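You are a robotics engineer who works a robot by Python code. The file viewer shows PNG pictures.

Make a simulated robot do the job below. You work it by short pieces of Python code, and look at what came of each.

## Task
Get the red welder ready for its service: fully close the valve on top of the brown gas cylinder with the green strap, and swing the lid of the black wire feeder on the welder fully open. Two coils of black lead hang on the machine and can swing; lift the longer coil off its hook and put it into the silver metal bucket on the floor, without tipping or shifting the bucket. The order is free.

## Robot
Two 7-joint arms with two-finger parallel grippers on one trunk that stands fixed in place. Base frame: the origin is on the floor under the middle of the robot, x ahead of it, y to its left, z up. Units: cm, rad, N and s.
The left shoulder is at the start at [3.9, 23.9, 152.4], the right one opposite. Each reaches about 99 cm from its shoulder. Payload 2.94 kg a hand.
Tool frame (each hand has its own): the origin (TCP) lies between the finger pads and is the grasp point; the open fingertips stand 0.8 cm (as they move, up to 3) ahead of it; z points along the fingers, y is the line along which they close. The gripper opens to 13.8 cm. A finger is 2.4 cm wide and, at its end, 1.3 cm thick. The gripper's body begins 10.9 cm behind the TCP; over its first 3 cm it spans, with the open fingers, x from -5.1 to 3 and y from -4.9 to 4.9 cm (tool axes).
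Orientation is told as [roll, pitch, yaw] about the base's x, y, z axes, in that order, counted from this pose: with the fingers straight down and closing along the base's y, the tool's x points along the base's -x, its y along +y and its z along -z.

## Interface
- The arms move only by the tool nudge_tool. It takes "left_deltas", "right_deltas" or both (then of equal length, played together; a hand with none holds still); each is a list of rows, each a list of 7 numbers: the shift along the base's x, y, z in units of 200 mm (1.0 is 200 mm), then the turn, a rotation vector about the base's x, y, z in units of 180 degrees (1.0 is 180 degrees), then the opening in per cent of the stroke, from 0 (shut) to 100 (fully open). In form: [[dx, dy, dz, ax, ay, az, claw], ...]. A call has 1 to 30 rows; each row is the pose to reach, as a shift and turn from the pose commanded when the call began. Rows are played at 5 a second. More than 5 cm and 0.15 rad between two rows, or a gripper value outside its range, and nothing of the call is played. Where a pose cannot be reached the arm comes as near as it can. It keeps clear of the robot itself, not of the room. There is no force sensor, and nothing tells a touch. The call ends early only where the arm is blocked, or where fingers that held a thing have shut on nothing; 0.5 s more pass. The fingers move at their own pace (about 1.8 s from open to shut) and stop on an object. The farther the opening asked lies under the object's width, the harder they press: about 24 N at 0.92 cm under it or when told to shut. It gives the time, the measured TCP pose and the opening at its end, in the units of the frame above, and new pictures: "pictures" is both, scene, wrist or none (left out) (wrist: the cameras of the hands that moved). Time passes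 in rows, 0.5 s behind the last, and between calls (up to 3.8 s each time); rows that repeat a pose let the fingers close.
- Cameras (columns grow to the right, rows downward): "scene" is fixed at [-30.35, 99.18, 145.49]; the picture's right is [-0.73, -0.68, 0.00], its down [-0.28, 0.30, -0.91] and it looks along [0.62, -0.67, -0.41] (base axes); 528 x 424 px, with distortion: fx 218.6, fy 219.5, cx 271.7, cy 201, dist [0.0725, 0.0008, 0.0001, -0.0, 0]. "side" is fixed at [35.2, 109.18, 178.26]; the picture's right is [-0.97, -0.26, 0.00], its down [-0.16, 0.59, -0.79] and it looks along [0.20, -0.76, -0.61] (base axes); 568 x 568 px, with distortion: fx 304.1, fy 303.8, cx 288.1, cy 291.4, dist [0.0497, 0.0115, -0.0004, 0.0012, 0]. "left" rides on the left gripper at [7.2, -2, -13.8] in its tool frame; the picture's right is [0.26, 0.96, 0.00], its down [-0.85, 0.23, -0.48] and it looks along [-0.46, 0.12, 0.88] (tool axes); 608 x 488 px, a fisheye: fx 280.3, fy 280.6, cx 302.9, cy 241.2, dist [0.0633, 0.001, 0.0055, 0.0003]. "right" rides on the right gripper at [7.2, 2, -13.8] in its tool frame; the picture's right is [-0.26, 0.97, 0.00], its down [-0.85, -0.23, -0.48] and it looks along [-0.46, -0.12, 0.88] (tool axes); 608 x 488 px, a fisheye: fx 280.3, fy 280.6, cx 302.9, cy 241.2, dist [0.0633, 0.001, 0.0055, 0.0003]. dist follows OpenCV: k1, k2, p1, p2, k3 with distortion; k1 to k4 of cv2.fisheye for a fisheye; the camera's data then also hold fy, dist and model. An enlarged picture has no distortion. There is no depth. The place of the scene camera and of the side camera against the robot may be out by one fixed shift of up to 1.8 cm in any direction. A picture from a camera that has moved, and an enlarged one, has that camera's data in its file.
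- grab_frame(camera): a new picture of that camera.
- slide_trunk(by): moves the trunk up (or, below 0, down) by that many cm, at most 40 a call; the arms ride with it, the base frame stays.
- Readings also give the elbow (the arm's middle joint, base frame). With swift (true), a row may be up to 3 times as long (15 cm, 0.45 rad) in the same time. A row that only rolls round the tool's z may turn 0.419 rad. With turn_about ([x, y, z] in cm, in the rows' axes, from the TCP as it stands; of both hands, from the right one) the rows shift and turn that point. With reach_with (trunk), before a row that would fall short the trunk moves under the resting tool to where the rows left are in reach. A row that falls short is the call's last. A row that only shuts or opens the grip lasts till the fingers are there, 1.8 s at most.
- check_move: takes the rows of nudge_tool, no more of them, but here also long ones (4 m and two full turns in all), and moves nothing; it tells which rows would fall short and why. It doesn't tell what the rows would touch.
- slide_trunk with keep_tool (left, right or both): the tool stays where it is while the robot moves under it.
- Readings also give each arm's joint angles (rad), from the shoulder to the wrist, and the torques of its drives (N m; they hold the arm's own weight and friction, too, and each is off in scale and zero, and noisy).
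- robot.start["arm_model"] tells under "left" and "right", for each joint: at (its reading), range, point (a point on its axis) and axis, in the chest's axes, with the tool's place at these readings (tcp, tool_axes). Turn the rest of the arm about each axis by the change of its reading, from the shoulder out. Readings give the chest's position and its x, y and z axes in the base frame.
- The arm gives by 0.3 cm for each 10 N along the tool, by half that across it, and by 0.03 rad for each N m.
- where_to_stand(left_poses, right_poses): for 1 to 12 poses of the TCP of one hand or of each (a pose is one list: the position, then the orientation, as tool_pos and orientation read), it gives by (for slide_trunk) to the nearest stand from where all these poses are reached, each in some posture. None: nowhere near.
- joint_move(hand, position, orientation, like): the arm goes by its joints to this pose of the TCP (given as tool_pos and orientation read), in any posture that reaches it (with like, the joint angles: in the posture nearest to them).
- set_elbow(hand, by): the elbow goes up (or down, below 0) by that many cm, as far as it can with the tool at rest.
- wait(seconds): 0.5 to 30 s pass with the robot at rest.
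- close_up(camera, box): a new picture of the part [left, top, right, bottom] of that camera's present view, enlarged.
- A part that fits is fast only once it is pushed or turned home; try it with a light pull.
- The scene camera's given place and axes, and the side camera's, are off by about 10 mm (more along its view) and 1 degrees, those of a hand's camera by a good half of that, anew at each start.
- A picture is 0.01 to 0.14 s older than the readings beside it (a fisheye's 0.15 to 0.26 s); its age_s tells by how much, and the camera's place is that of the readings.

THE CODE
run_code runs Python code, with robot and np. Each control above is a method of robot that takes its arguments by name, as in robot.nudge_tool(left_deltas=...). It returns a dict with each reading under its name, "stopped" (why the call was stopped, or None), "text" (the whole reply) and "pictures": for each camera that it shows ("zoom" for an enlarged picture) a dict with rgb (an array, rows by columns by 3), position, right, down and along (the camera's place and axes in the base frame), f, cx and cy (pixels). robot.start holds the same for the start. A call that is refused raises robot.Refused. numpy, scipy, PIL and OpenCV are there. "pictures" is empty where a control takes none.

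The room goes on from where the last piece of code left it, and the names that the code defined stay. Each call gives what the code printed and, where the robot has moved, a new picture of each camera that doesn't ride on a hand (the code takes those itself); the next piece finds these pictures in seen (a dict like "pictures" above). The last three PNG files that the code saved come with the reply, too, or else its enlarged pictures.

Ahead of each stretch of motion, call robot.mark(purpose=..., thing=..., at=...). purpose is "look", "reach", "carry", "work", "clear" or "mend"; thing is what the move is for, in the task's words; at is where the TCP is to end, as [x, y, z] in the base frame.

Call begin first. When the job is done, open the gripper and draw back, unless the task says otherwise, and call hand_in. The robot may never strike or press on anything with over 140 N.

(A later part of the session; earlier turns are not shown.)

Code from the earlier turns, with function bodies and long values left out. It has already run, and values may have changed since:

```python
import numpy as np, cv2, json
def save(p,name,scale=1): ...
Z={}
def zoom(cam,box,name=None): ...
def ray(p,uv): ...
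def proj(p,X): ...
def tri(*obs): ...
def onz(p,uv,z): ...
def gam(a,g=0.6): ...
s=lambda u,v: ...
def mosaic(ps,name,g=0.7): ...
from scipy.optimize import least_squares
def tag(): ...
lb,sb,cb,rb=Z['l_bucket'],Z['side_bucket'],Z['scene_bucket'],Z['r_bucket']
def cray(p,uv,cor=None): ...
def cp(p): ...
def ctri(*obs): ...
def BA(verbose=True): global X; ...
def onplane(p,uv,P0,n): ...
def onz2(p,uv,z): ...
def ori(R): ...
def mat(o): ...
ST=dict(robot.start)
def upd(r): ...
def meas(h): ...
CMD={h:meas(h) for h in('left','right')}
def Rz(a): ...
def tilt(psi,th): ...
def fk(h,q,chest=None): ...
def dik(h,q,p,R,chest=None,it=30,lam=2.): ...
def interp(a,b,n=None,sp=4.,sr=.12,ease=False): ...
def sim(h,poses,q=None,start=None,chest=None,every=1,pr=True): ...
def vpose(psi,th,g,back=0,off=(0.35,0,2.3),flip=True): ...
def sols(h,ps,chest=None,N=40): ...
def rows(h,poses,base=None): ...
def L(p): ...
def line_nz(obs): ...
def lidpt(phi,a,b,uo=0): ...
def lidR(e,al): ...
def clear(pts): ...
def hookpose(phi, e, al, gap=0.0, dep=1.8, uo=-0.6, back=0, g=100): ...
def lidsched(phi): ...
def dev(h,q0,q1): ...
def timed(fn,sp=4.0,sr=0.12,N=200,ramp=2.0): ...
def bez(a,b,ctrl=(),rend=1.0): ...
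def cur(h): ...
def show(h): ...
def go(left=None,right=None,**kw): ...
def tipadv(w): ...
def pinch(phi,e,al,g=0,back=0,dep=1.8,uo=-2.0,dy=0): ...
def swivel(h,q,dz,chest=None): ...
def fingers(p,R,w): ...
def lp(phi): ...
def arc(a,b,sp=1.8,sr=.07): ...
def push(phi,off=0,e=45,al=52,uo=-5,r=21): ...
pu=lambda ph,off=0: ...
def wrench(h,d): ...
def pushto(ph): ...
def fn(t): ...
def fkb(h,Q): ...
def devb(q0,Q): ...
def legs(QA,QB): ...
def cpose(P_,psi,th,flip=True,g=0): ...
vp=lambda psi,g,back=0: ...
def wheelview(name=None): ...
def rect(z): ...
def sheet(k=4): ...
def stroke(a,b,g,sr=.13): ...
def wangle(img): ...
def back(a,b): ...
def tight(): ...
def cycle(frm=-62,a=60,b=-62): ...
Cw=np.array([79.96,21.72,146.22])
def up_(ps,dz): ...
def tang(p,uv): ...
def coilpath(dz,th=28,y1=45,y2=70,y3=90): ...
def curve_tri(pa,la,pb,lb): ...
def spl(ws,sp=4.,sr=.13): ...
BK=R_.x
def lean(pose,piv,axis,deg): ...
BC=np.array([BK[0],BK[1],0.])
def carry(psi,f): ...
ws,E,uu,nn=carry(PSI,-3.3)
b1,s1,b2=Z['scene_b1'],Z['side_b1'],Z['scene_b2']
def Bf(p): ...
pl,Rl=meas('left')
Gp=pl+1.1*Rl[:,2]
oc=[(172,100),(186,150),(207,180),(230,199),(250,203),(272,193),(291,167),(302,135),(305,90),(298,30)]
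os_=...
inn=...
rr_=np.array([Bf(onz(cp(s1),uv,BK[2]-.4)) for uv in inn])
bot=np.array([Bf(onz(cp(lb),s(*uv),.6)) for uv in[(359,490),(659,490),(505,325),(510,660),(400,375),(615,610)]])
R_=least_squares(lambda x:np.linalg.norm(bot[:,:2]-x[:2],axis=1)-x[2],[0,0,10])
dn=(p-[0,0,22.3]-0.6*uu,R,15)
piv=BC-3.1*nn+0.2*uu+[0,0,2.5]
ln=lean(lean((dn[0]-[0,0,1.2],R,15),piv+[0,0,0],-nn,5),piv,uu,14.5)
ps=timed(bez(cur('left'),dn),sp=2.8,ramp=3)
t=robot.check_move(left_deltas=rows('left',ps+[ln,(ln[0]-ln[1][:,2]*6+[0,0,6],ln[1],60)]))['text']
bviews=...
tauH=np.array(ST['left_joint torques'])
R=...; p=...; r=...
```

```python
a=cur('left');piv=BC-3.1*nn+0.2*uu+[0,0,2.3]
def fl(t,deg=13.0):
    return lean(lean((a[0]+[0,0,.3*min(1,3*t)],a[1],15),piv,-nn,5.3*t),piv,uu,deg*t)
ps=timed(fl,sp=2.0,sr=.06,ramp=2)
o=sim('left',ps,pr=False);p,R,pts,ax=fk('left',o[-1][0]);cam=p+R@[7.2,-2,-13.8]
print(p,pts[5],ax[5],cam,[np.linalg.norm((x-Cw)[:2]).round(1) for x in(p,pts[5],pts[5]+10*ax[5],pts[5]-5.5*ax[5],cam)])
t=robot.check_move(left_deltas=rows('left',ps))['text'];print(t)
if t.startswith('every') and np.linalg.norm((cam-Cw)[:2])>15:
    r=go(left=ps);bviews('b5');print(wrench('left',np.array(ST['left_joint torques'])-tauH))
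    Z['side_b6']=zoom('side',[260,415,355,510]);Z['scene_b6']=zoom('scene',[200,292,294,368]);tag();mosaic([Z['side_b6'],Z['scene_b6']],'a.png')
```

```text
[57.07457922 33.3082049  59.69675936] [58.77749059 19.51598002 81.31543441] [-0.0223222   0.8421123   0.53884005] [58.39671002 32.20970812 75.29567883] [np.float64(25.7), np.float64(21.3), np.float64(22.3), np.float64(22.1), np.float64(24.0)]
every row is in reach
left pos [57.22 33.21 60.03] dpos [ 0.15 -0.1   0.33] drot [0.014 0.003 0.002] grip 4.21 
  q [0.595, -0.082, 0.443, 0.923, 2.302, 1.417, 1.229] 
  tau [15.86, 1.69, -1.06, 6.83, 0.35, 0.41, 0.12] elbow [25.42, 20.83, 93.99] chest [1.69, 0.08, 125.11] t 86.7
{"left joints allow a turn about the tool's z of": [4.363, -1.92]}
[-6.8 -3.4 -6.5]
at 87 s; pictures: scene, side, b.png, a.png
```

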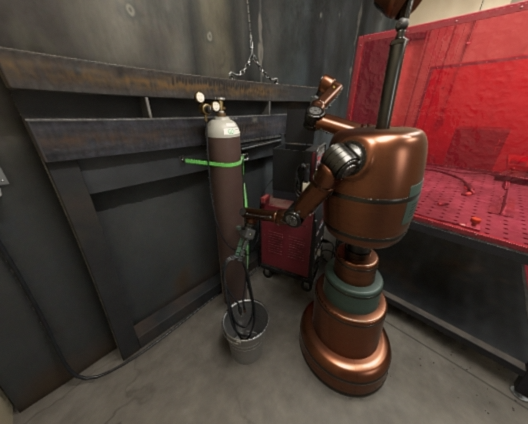

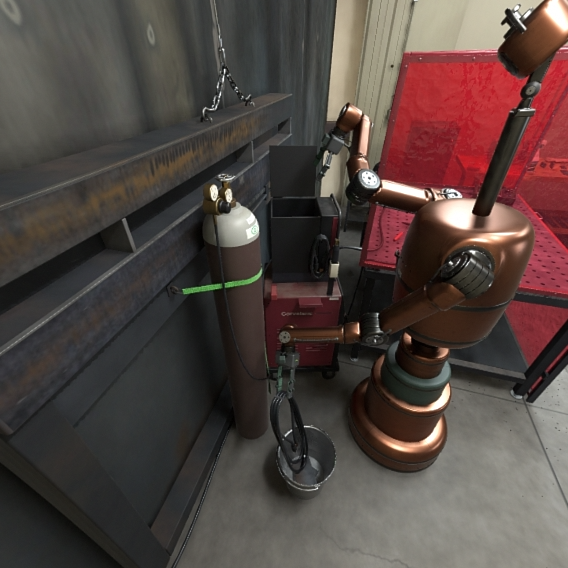

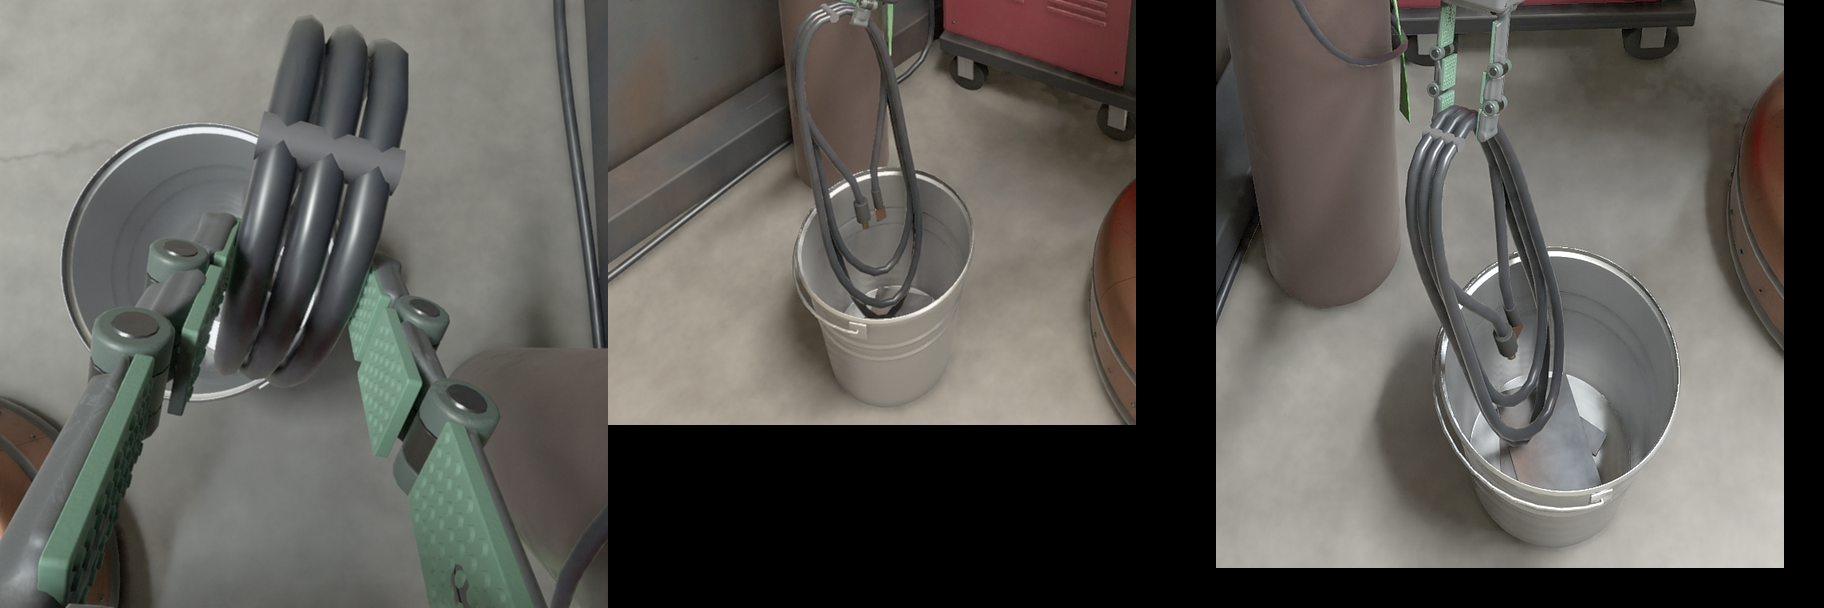

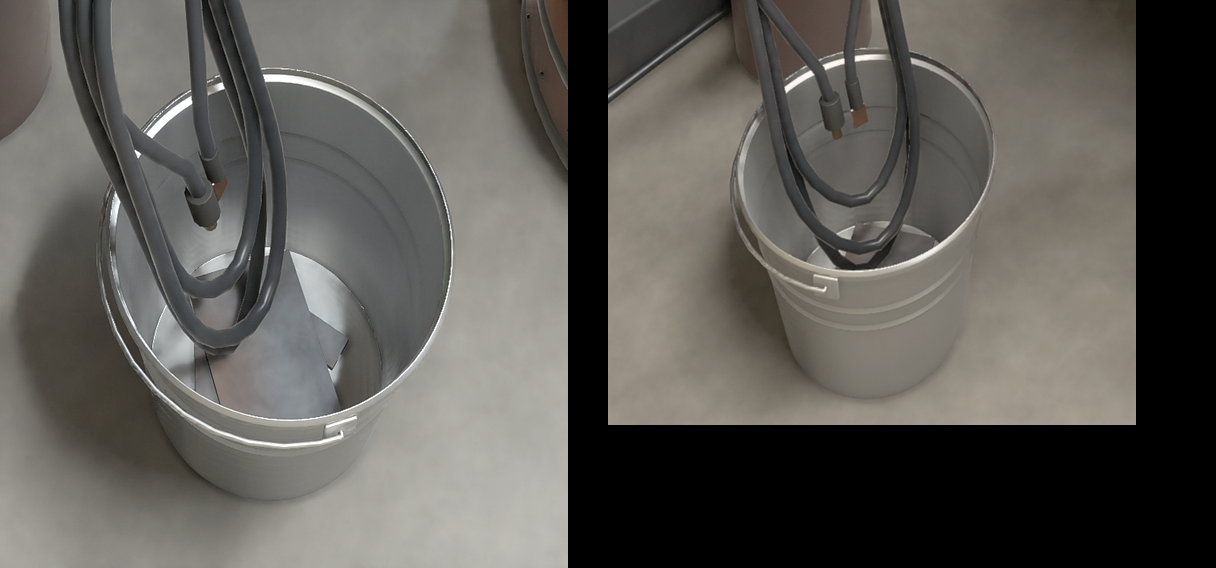

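```python
a=cur('left');robot.mark(purpose='clear',thing='longer coil of black lead',at=(a[0]+[-8,0,22]).tolist())
ps=[]
for t in np.linspace(0,1,9):
    q=lean(a,piv,uu,1.0*min(1,.25+1.5*t));ps.append((q[0]-[0,0,.5*t],q[1],33+45*t))
r=go(left=ps);bviews('b7',[185,240,310,370])
Z['side_b8']=zoom('side',[260,415,355,510]);Z['scene_b8']=zoom('scene',[200,292,294,368]);tag();mosaic([Z['side_b8'],Z['scene_b8']],'a.png')
```

```text
left pos [57.96 33.02 58.98] dpos [-0.08 -0.05 -0.  ] drot [-0.     0.006 -0.002] grip 10.78 
  q [0.667, -0.052, 0.476, 0.766, 2.292, 1.374, 1.271] 
  tau [20.3, 3.91, -2.1, 8.99, 0.11, 0.21, 0.09] elbow [27.89, 21.36, 95.63] chest [1.7, 0.1, 125.11] t 89.9
{"left joints allow a turn about the tool's z of": [4.363, -1.745]}
at 90 s; pictures: scene, side, b.png, a.png
```

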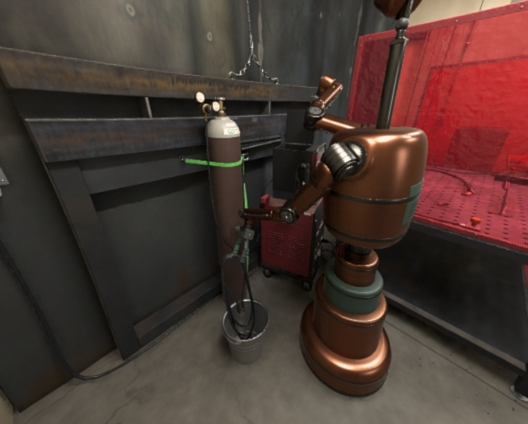

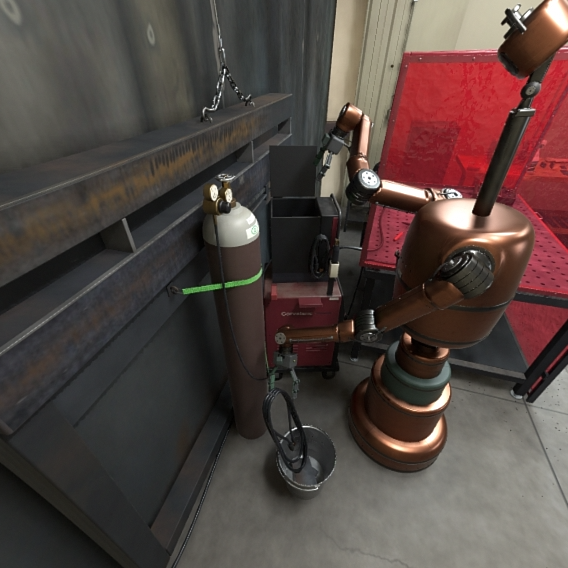

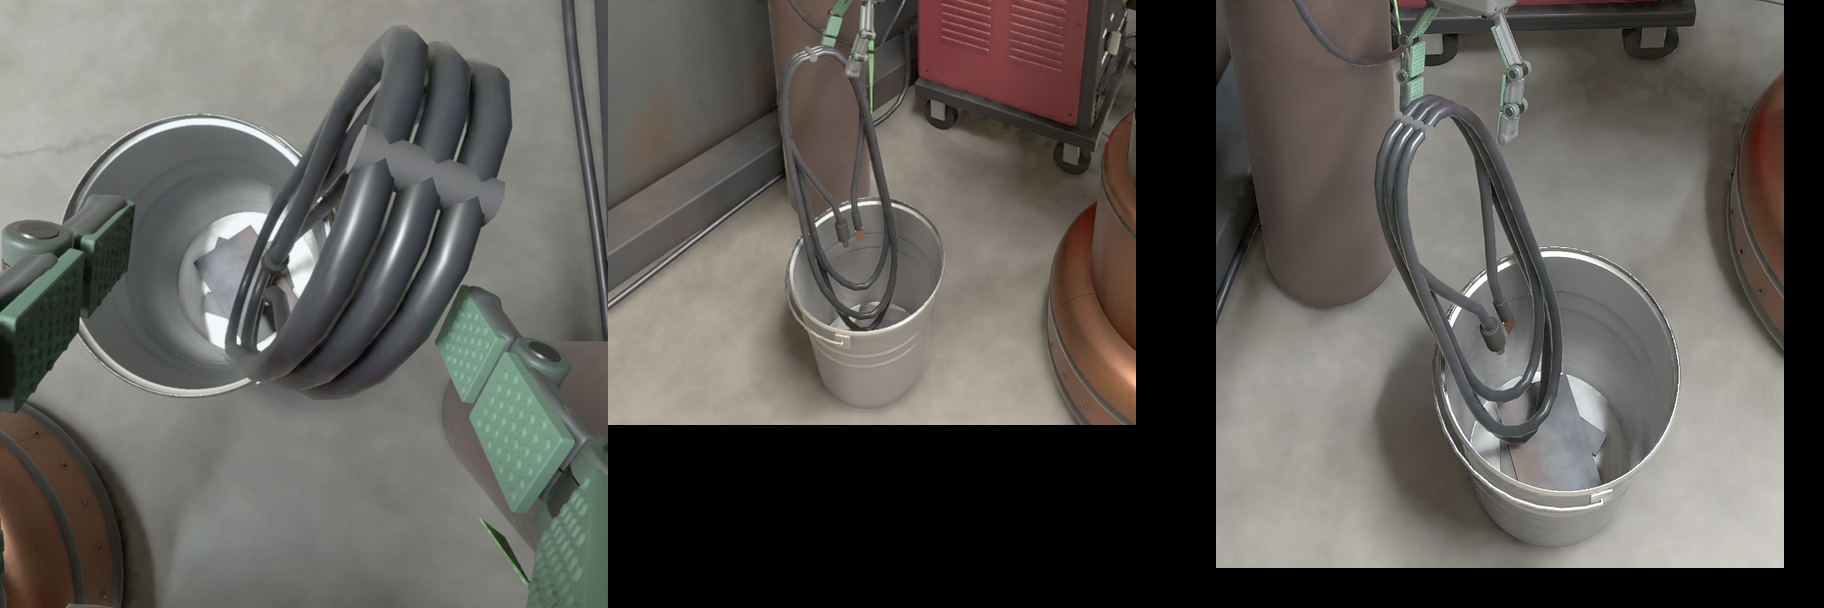

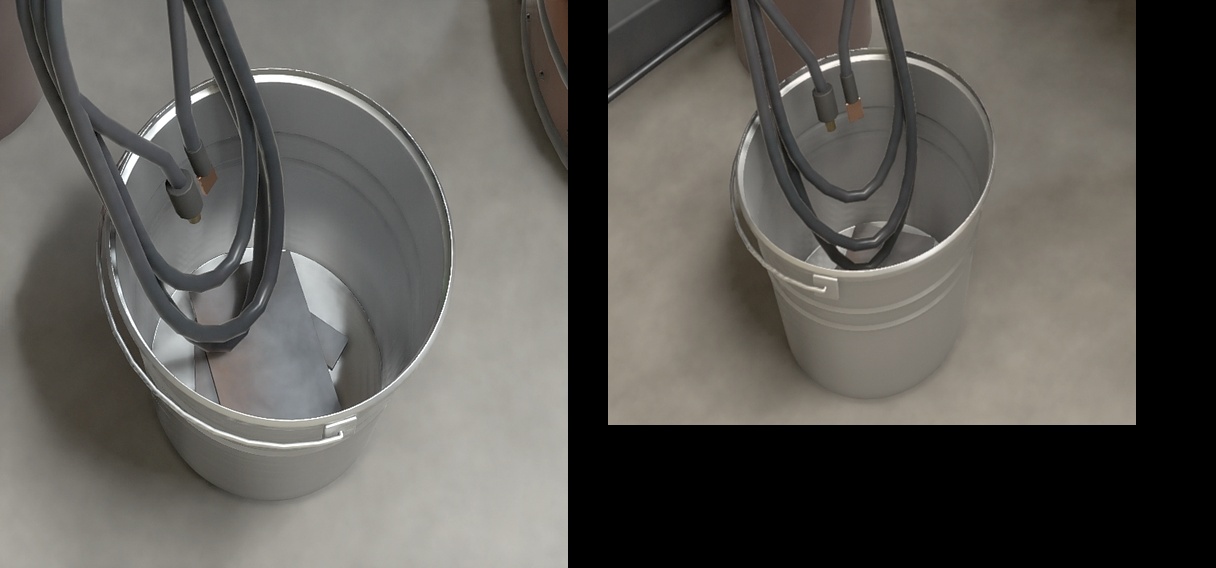

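```python
a=cur('left');end=cpose([48,33,78],70,30,g=100)
f_=bez(a,end,[a[0]-a[1][:,2]*8+[0,0,2]])
def fn(t):
    p,R,g=f_(t);return p,R,min(100,84+t*120)
ps=timed(fn,sp=3,ramp=3)
t=robot.check_move(left_deltas=rows('left',ps))['text'];print(t)
if t.startswith('every'):
    robot.mark(purpose='clear',thing='longer coil of black lead',at=end[0].tolist())
    r=go(left=ps);bviews('b9',[185,240,310,370])
    Z['side_b10']=zoom('side',[260,415,355,510]);Z['side_fin']=zoom('side',[240,140,380,320]);Z['side_vfin']=zoom('side',[175,155,270,250]);tag()
    mosaic([Z['side_b10'],Z['side_fin'],Z['side_vfin']],'a.png');mosaic([Z['side_bucket'],Z['side_feeder'],Z['side_valve']],'c.png')
```

```text
every row is in reach
left pos [47.71 32.65 78.89] dpos [-0.1   0.17 -0.06] drot [-0.002  0.002  0.001] grip 13.77 
  q [0.141, -0.112, 0.157, 2.056, 2.536, 1.815, 0.857] 
  tau [10.67, -0.54, -1.46, 10.0, 0.36, -0.4, 0.02] elbow [9.96, 20.97, 88.18] chest [1.7, 0.1, 125.1] t 92.7
{"left joints allow a turn about the tool's z of": [4.189, 0.0]}
at 93 s; pictures: scene, side, b.png, a.png, c.png
```

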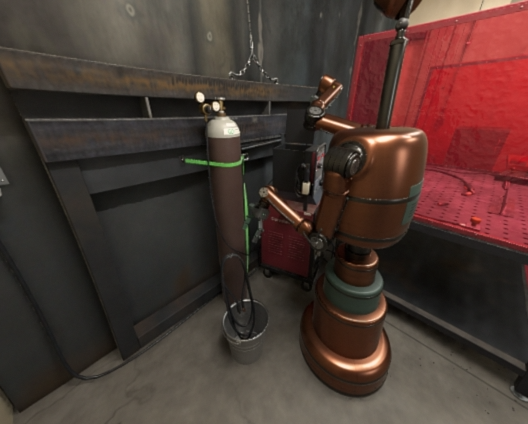

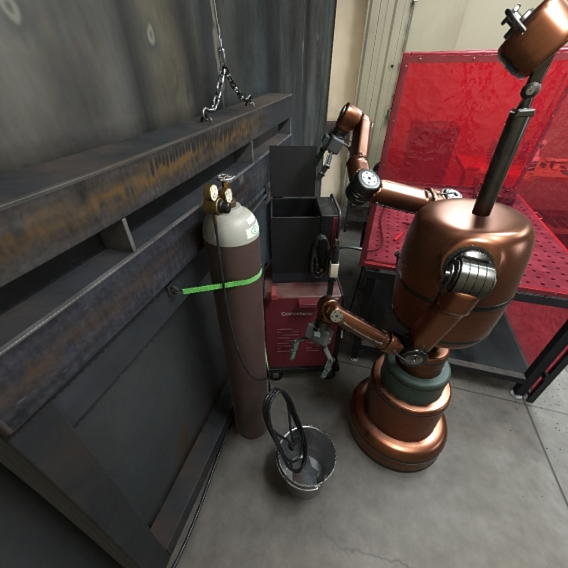

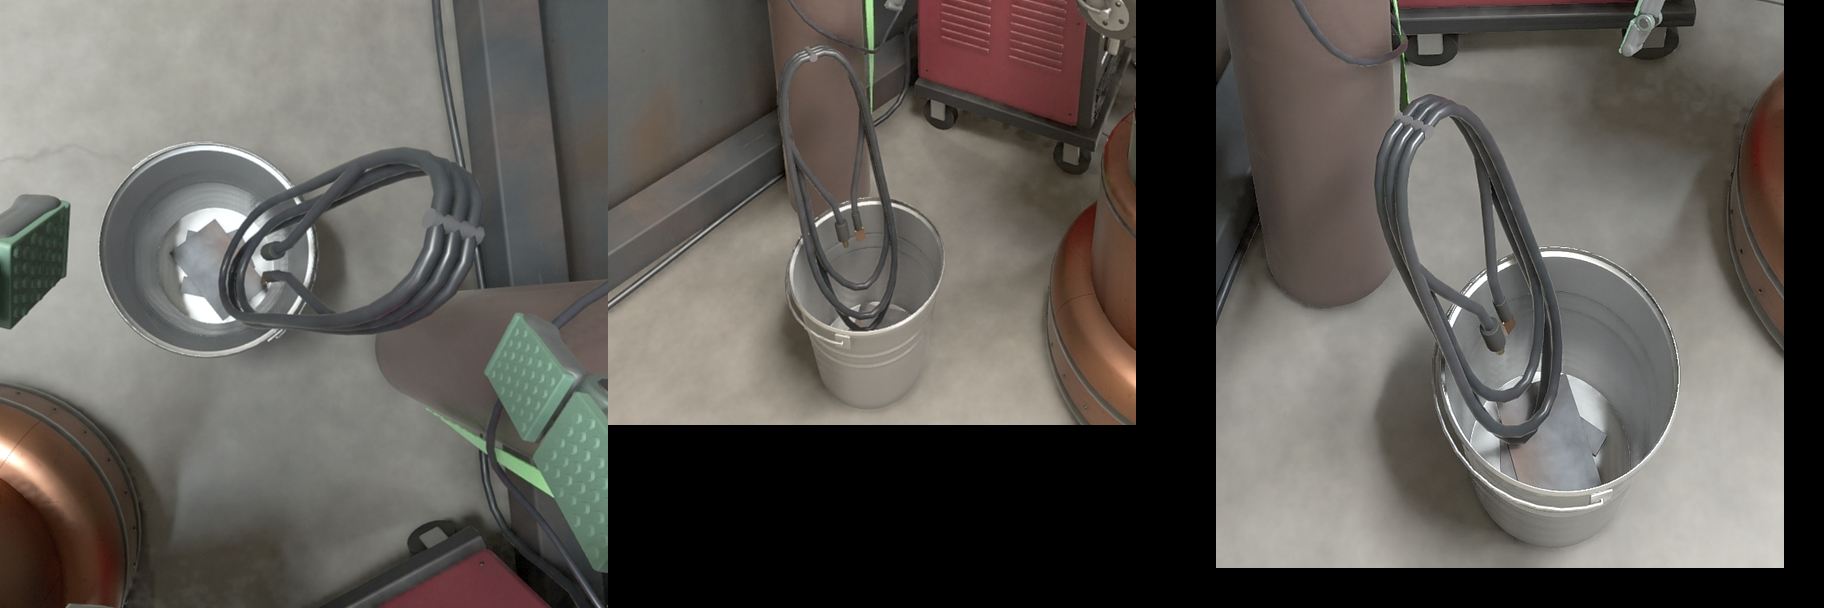

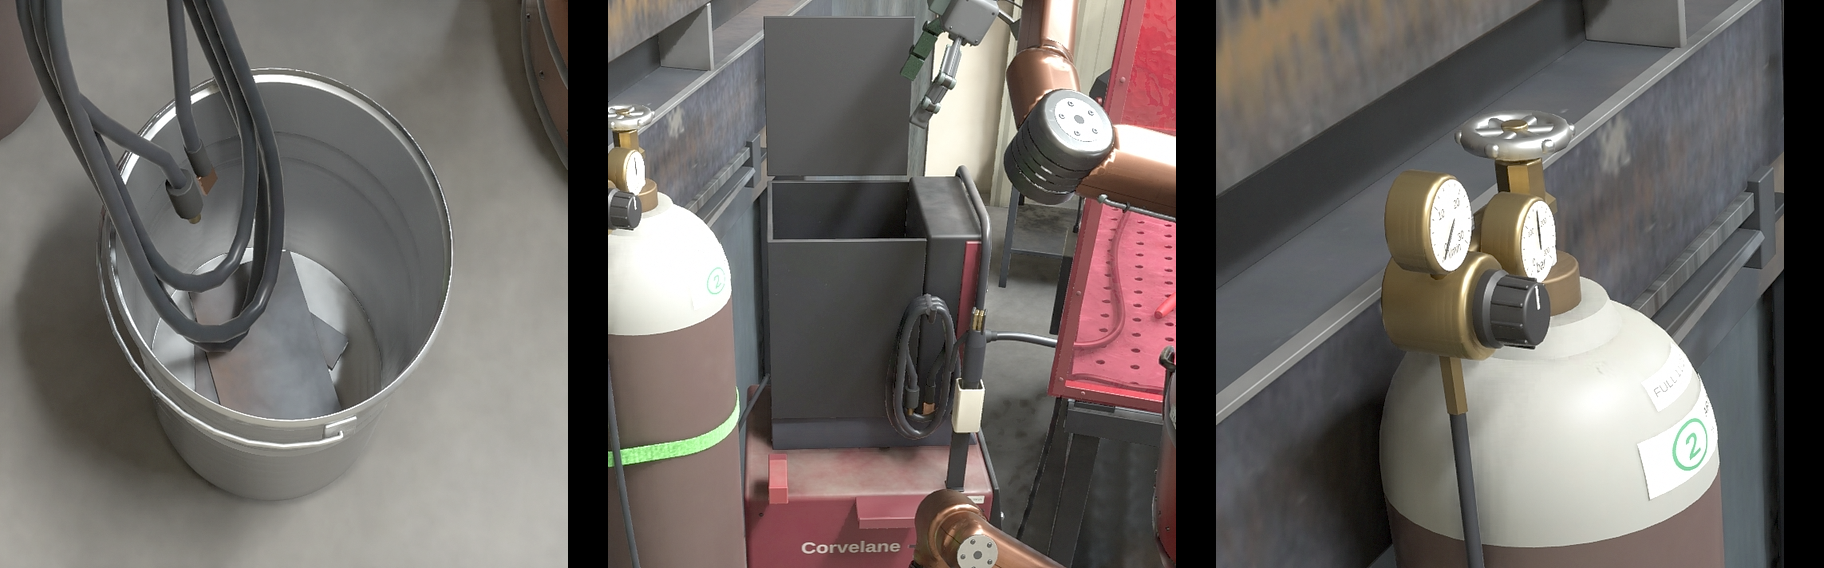

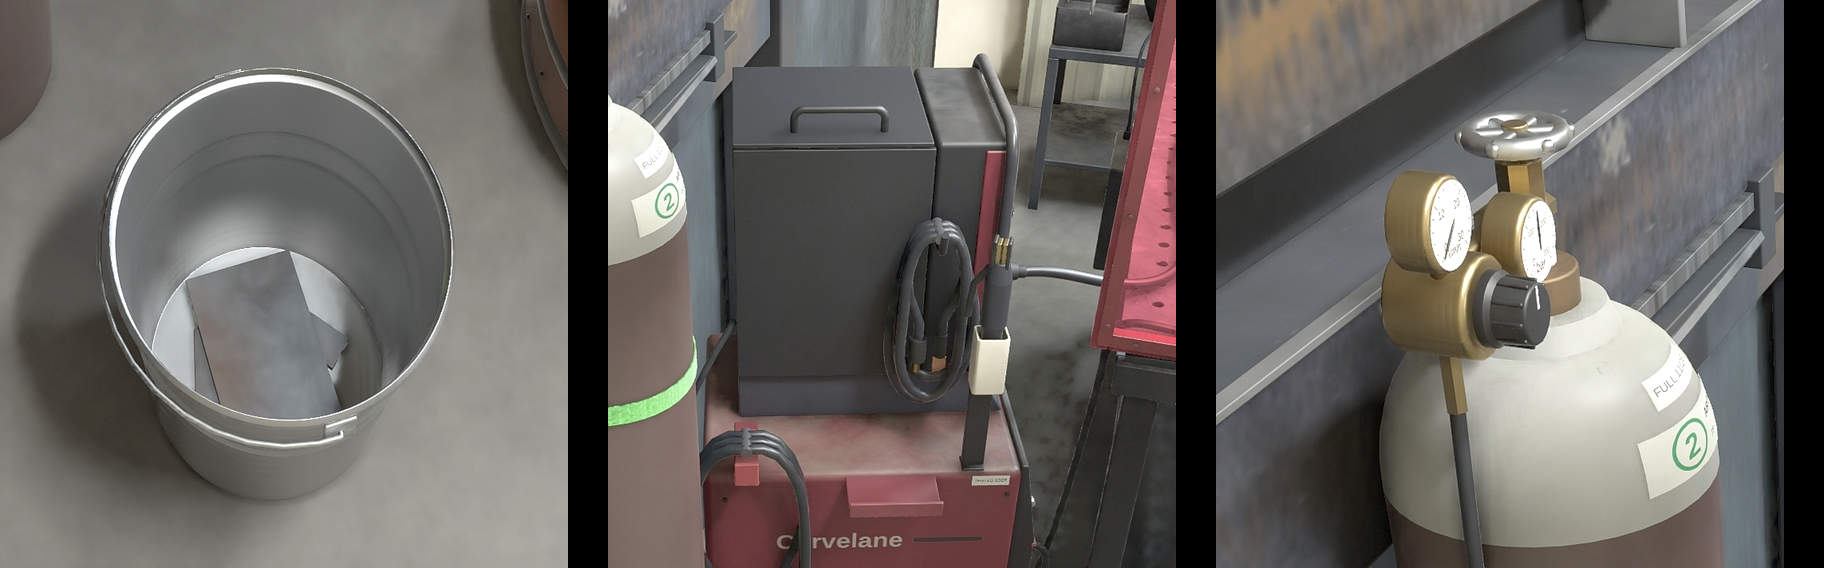

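```python
a=zoom('scene',[255,95,350,170]);b=zoom('side',[255,125,350,220]);c=zoom('side',[195,150,255,210])
mosaic([a,b,c],'a.png');mosaic([Z['scene_pv'],Z['side_pv'],Z['side_v3']],'b.png')
```

```text
at 93 s; pictures: a.png, b.png
```

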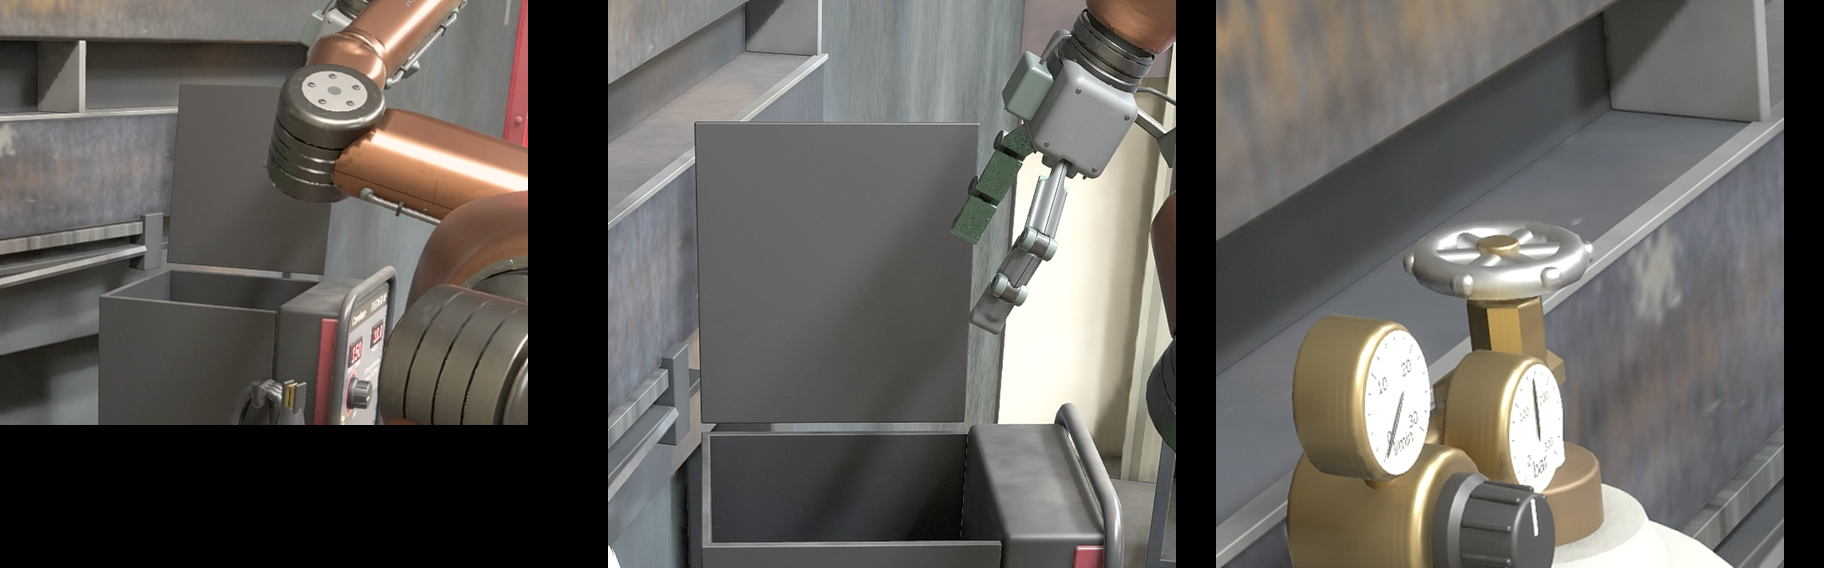

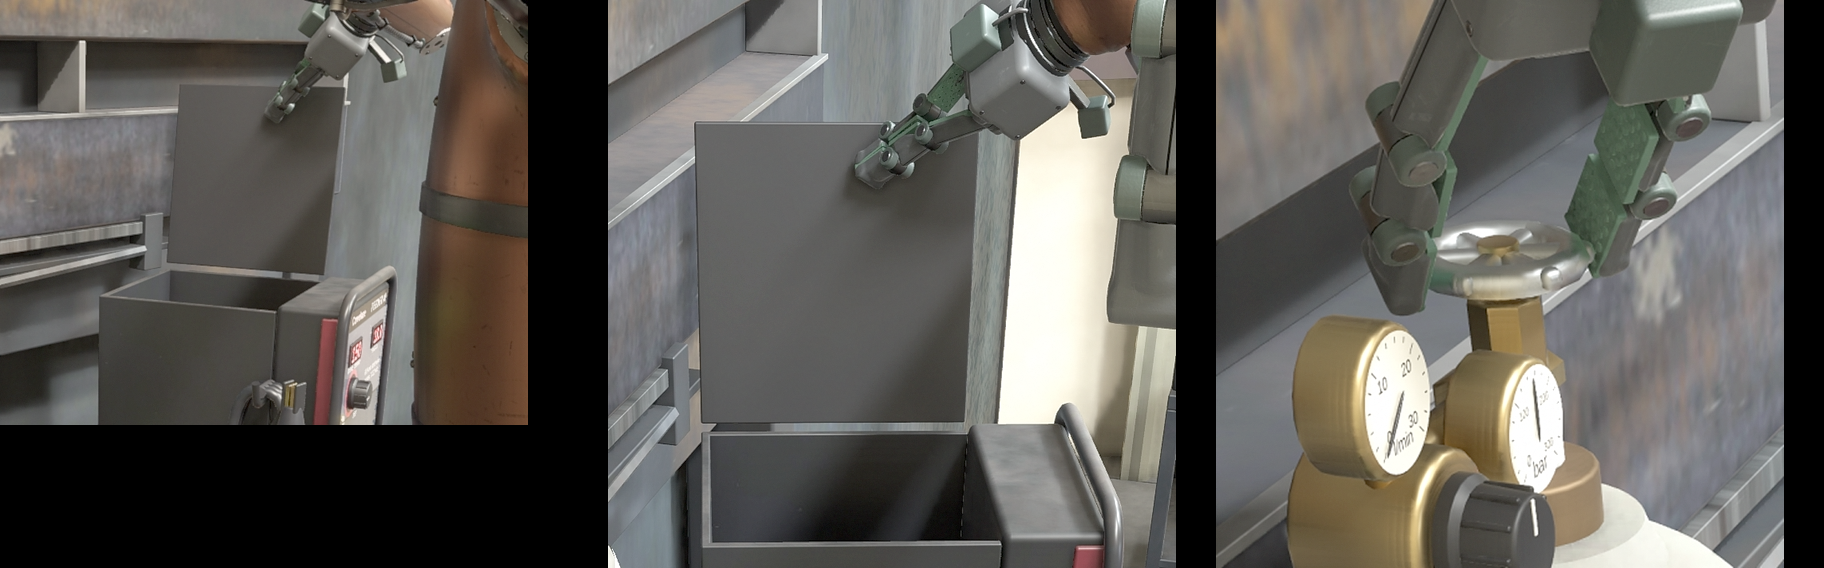

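Request:
hand_in()

```text
Handed in.
```

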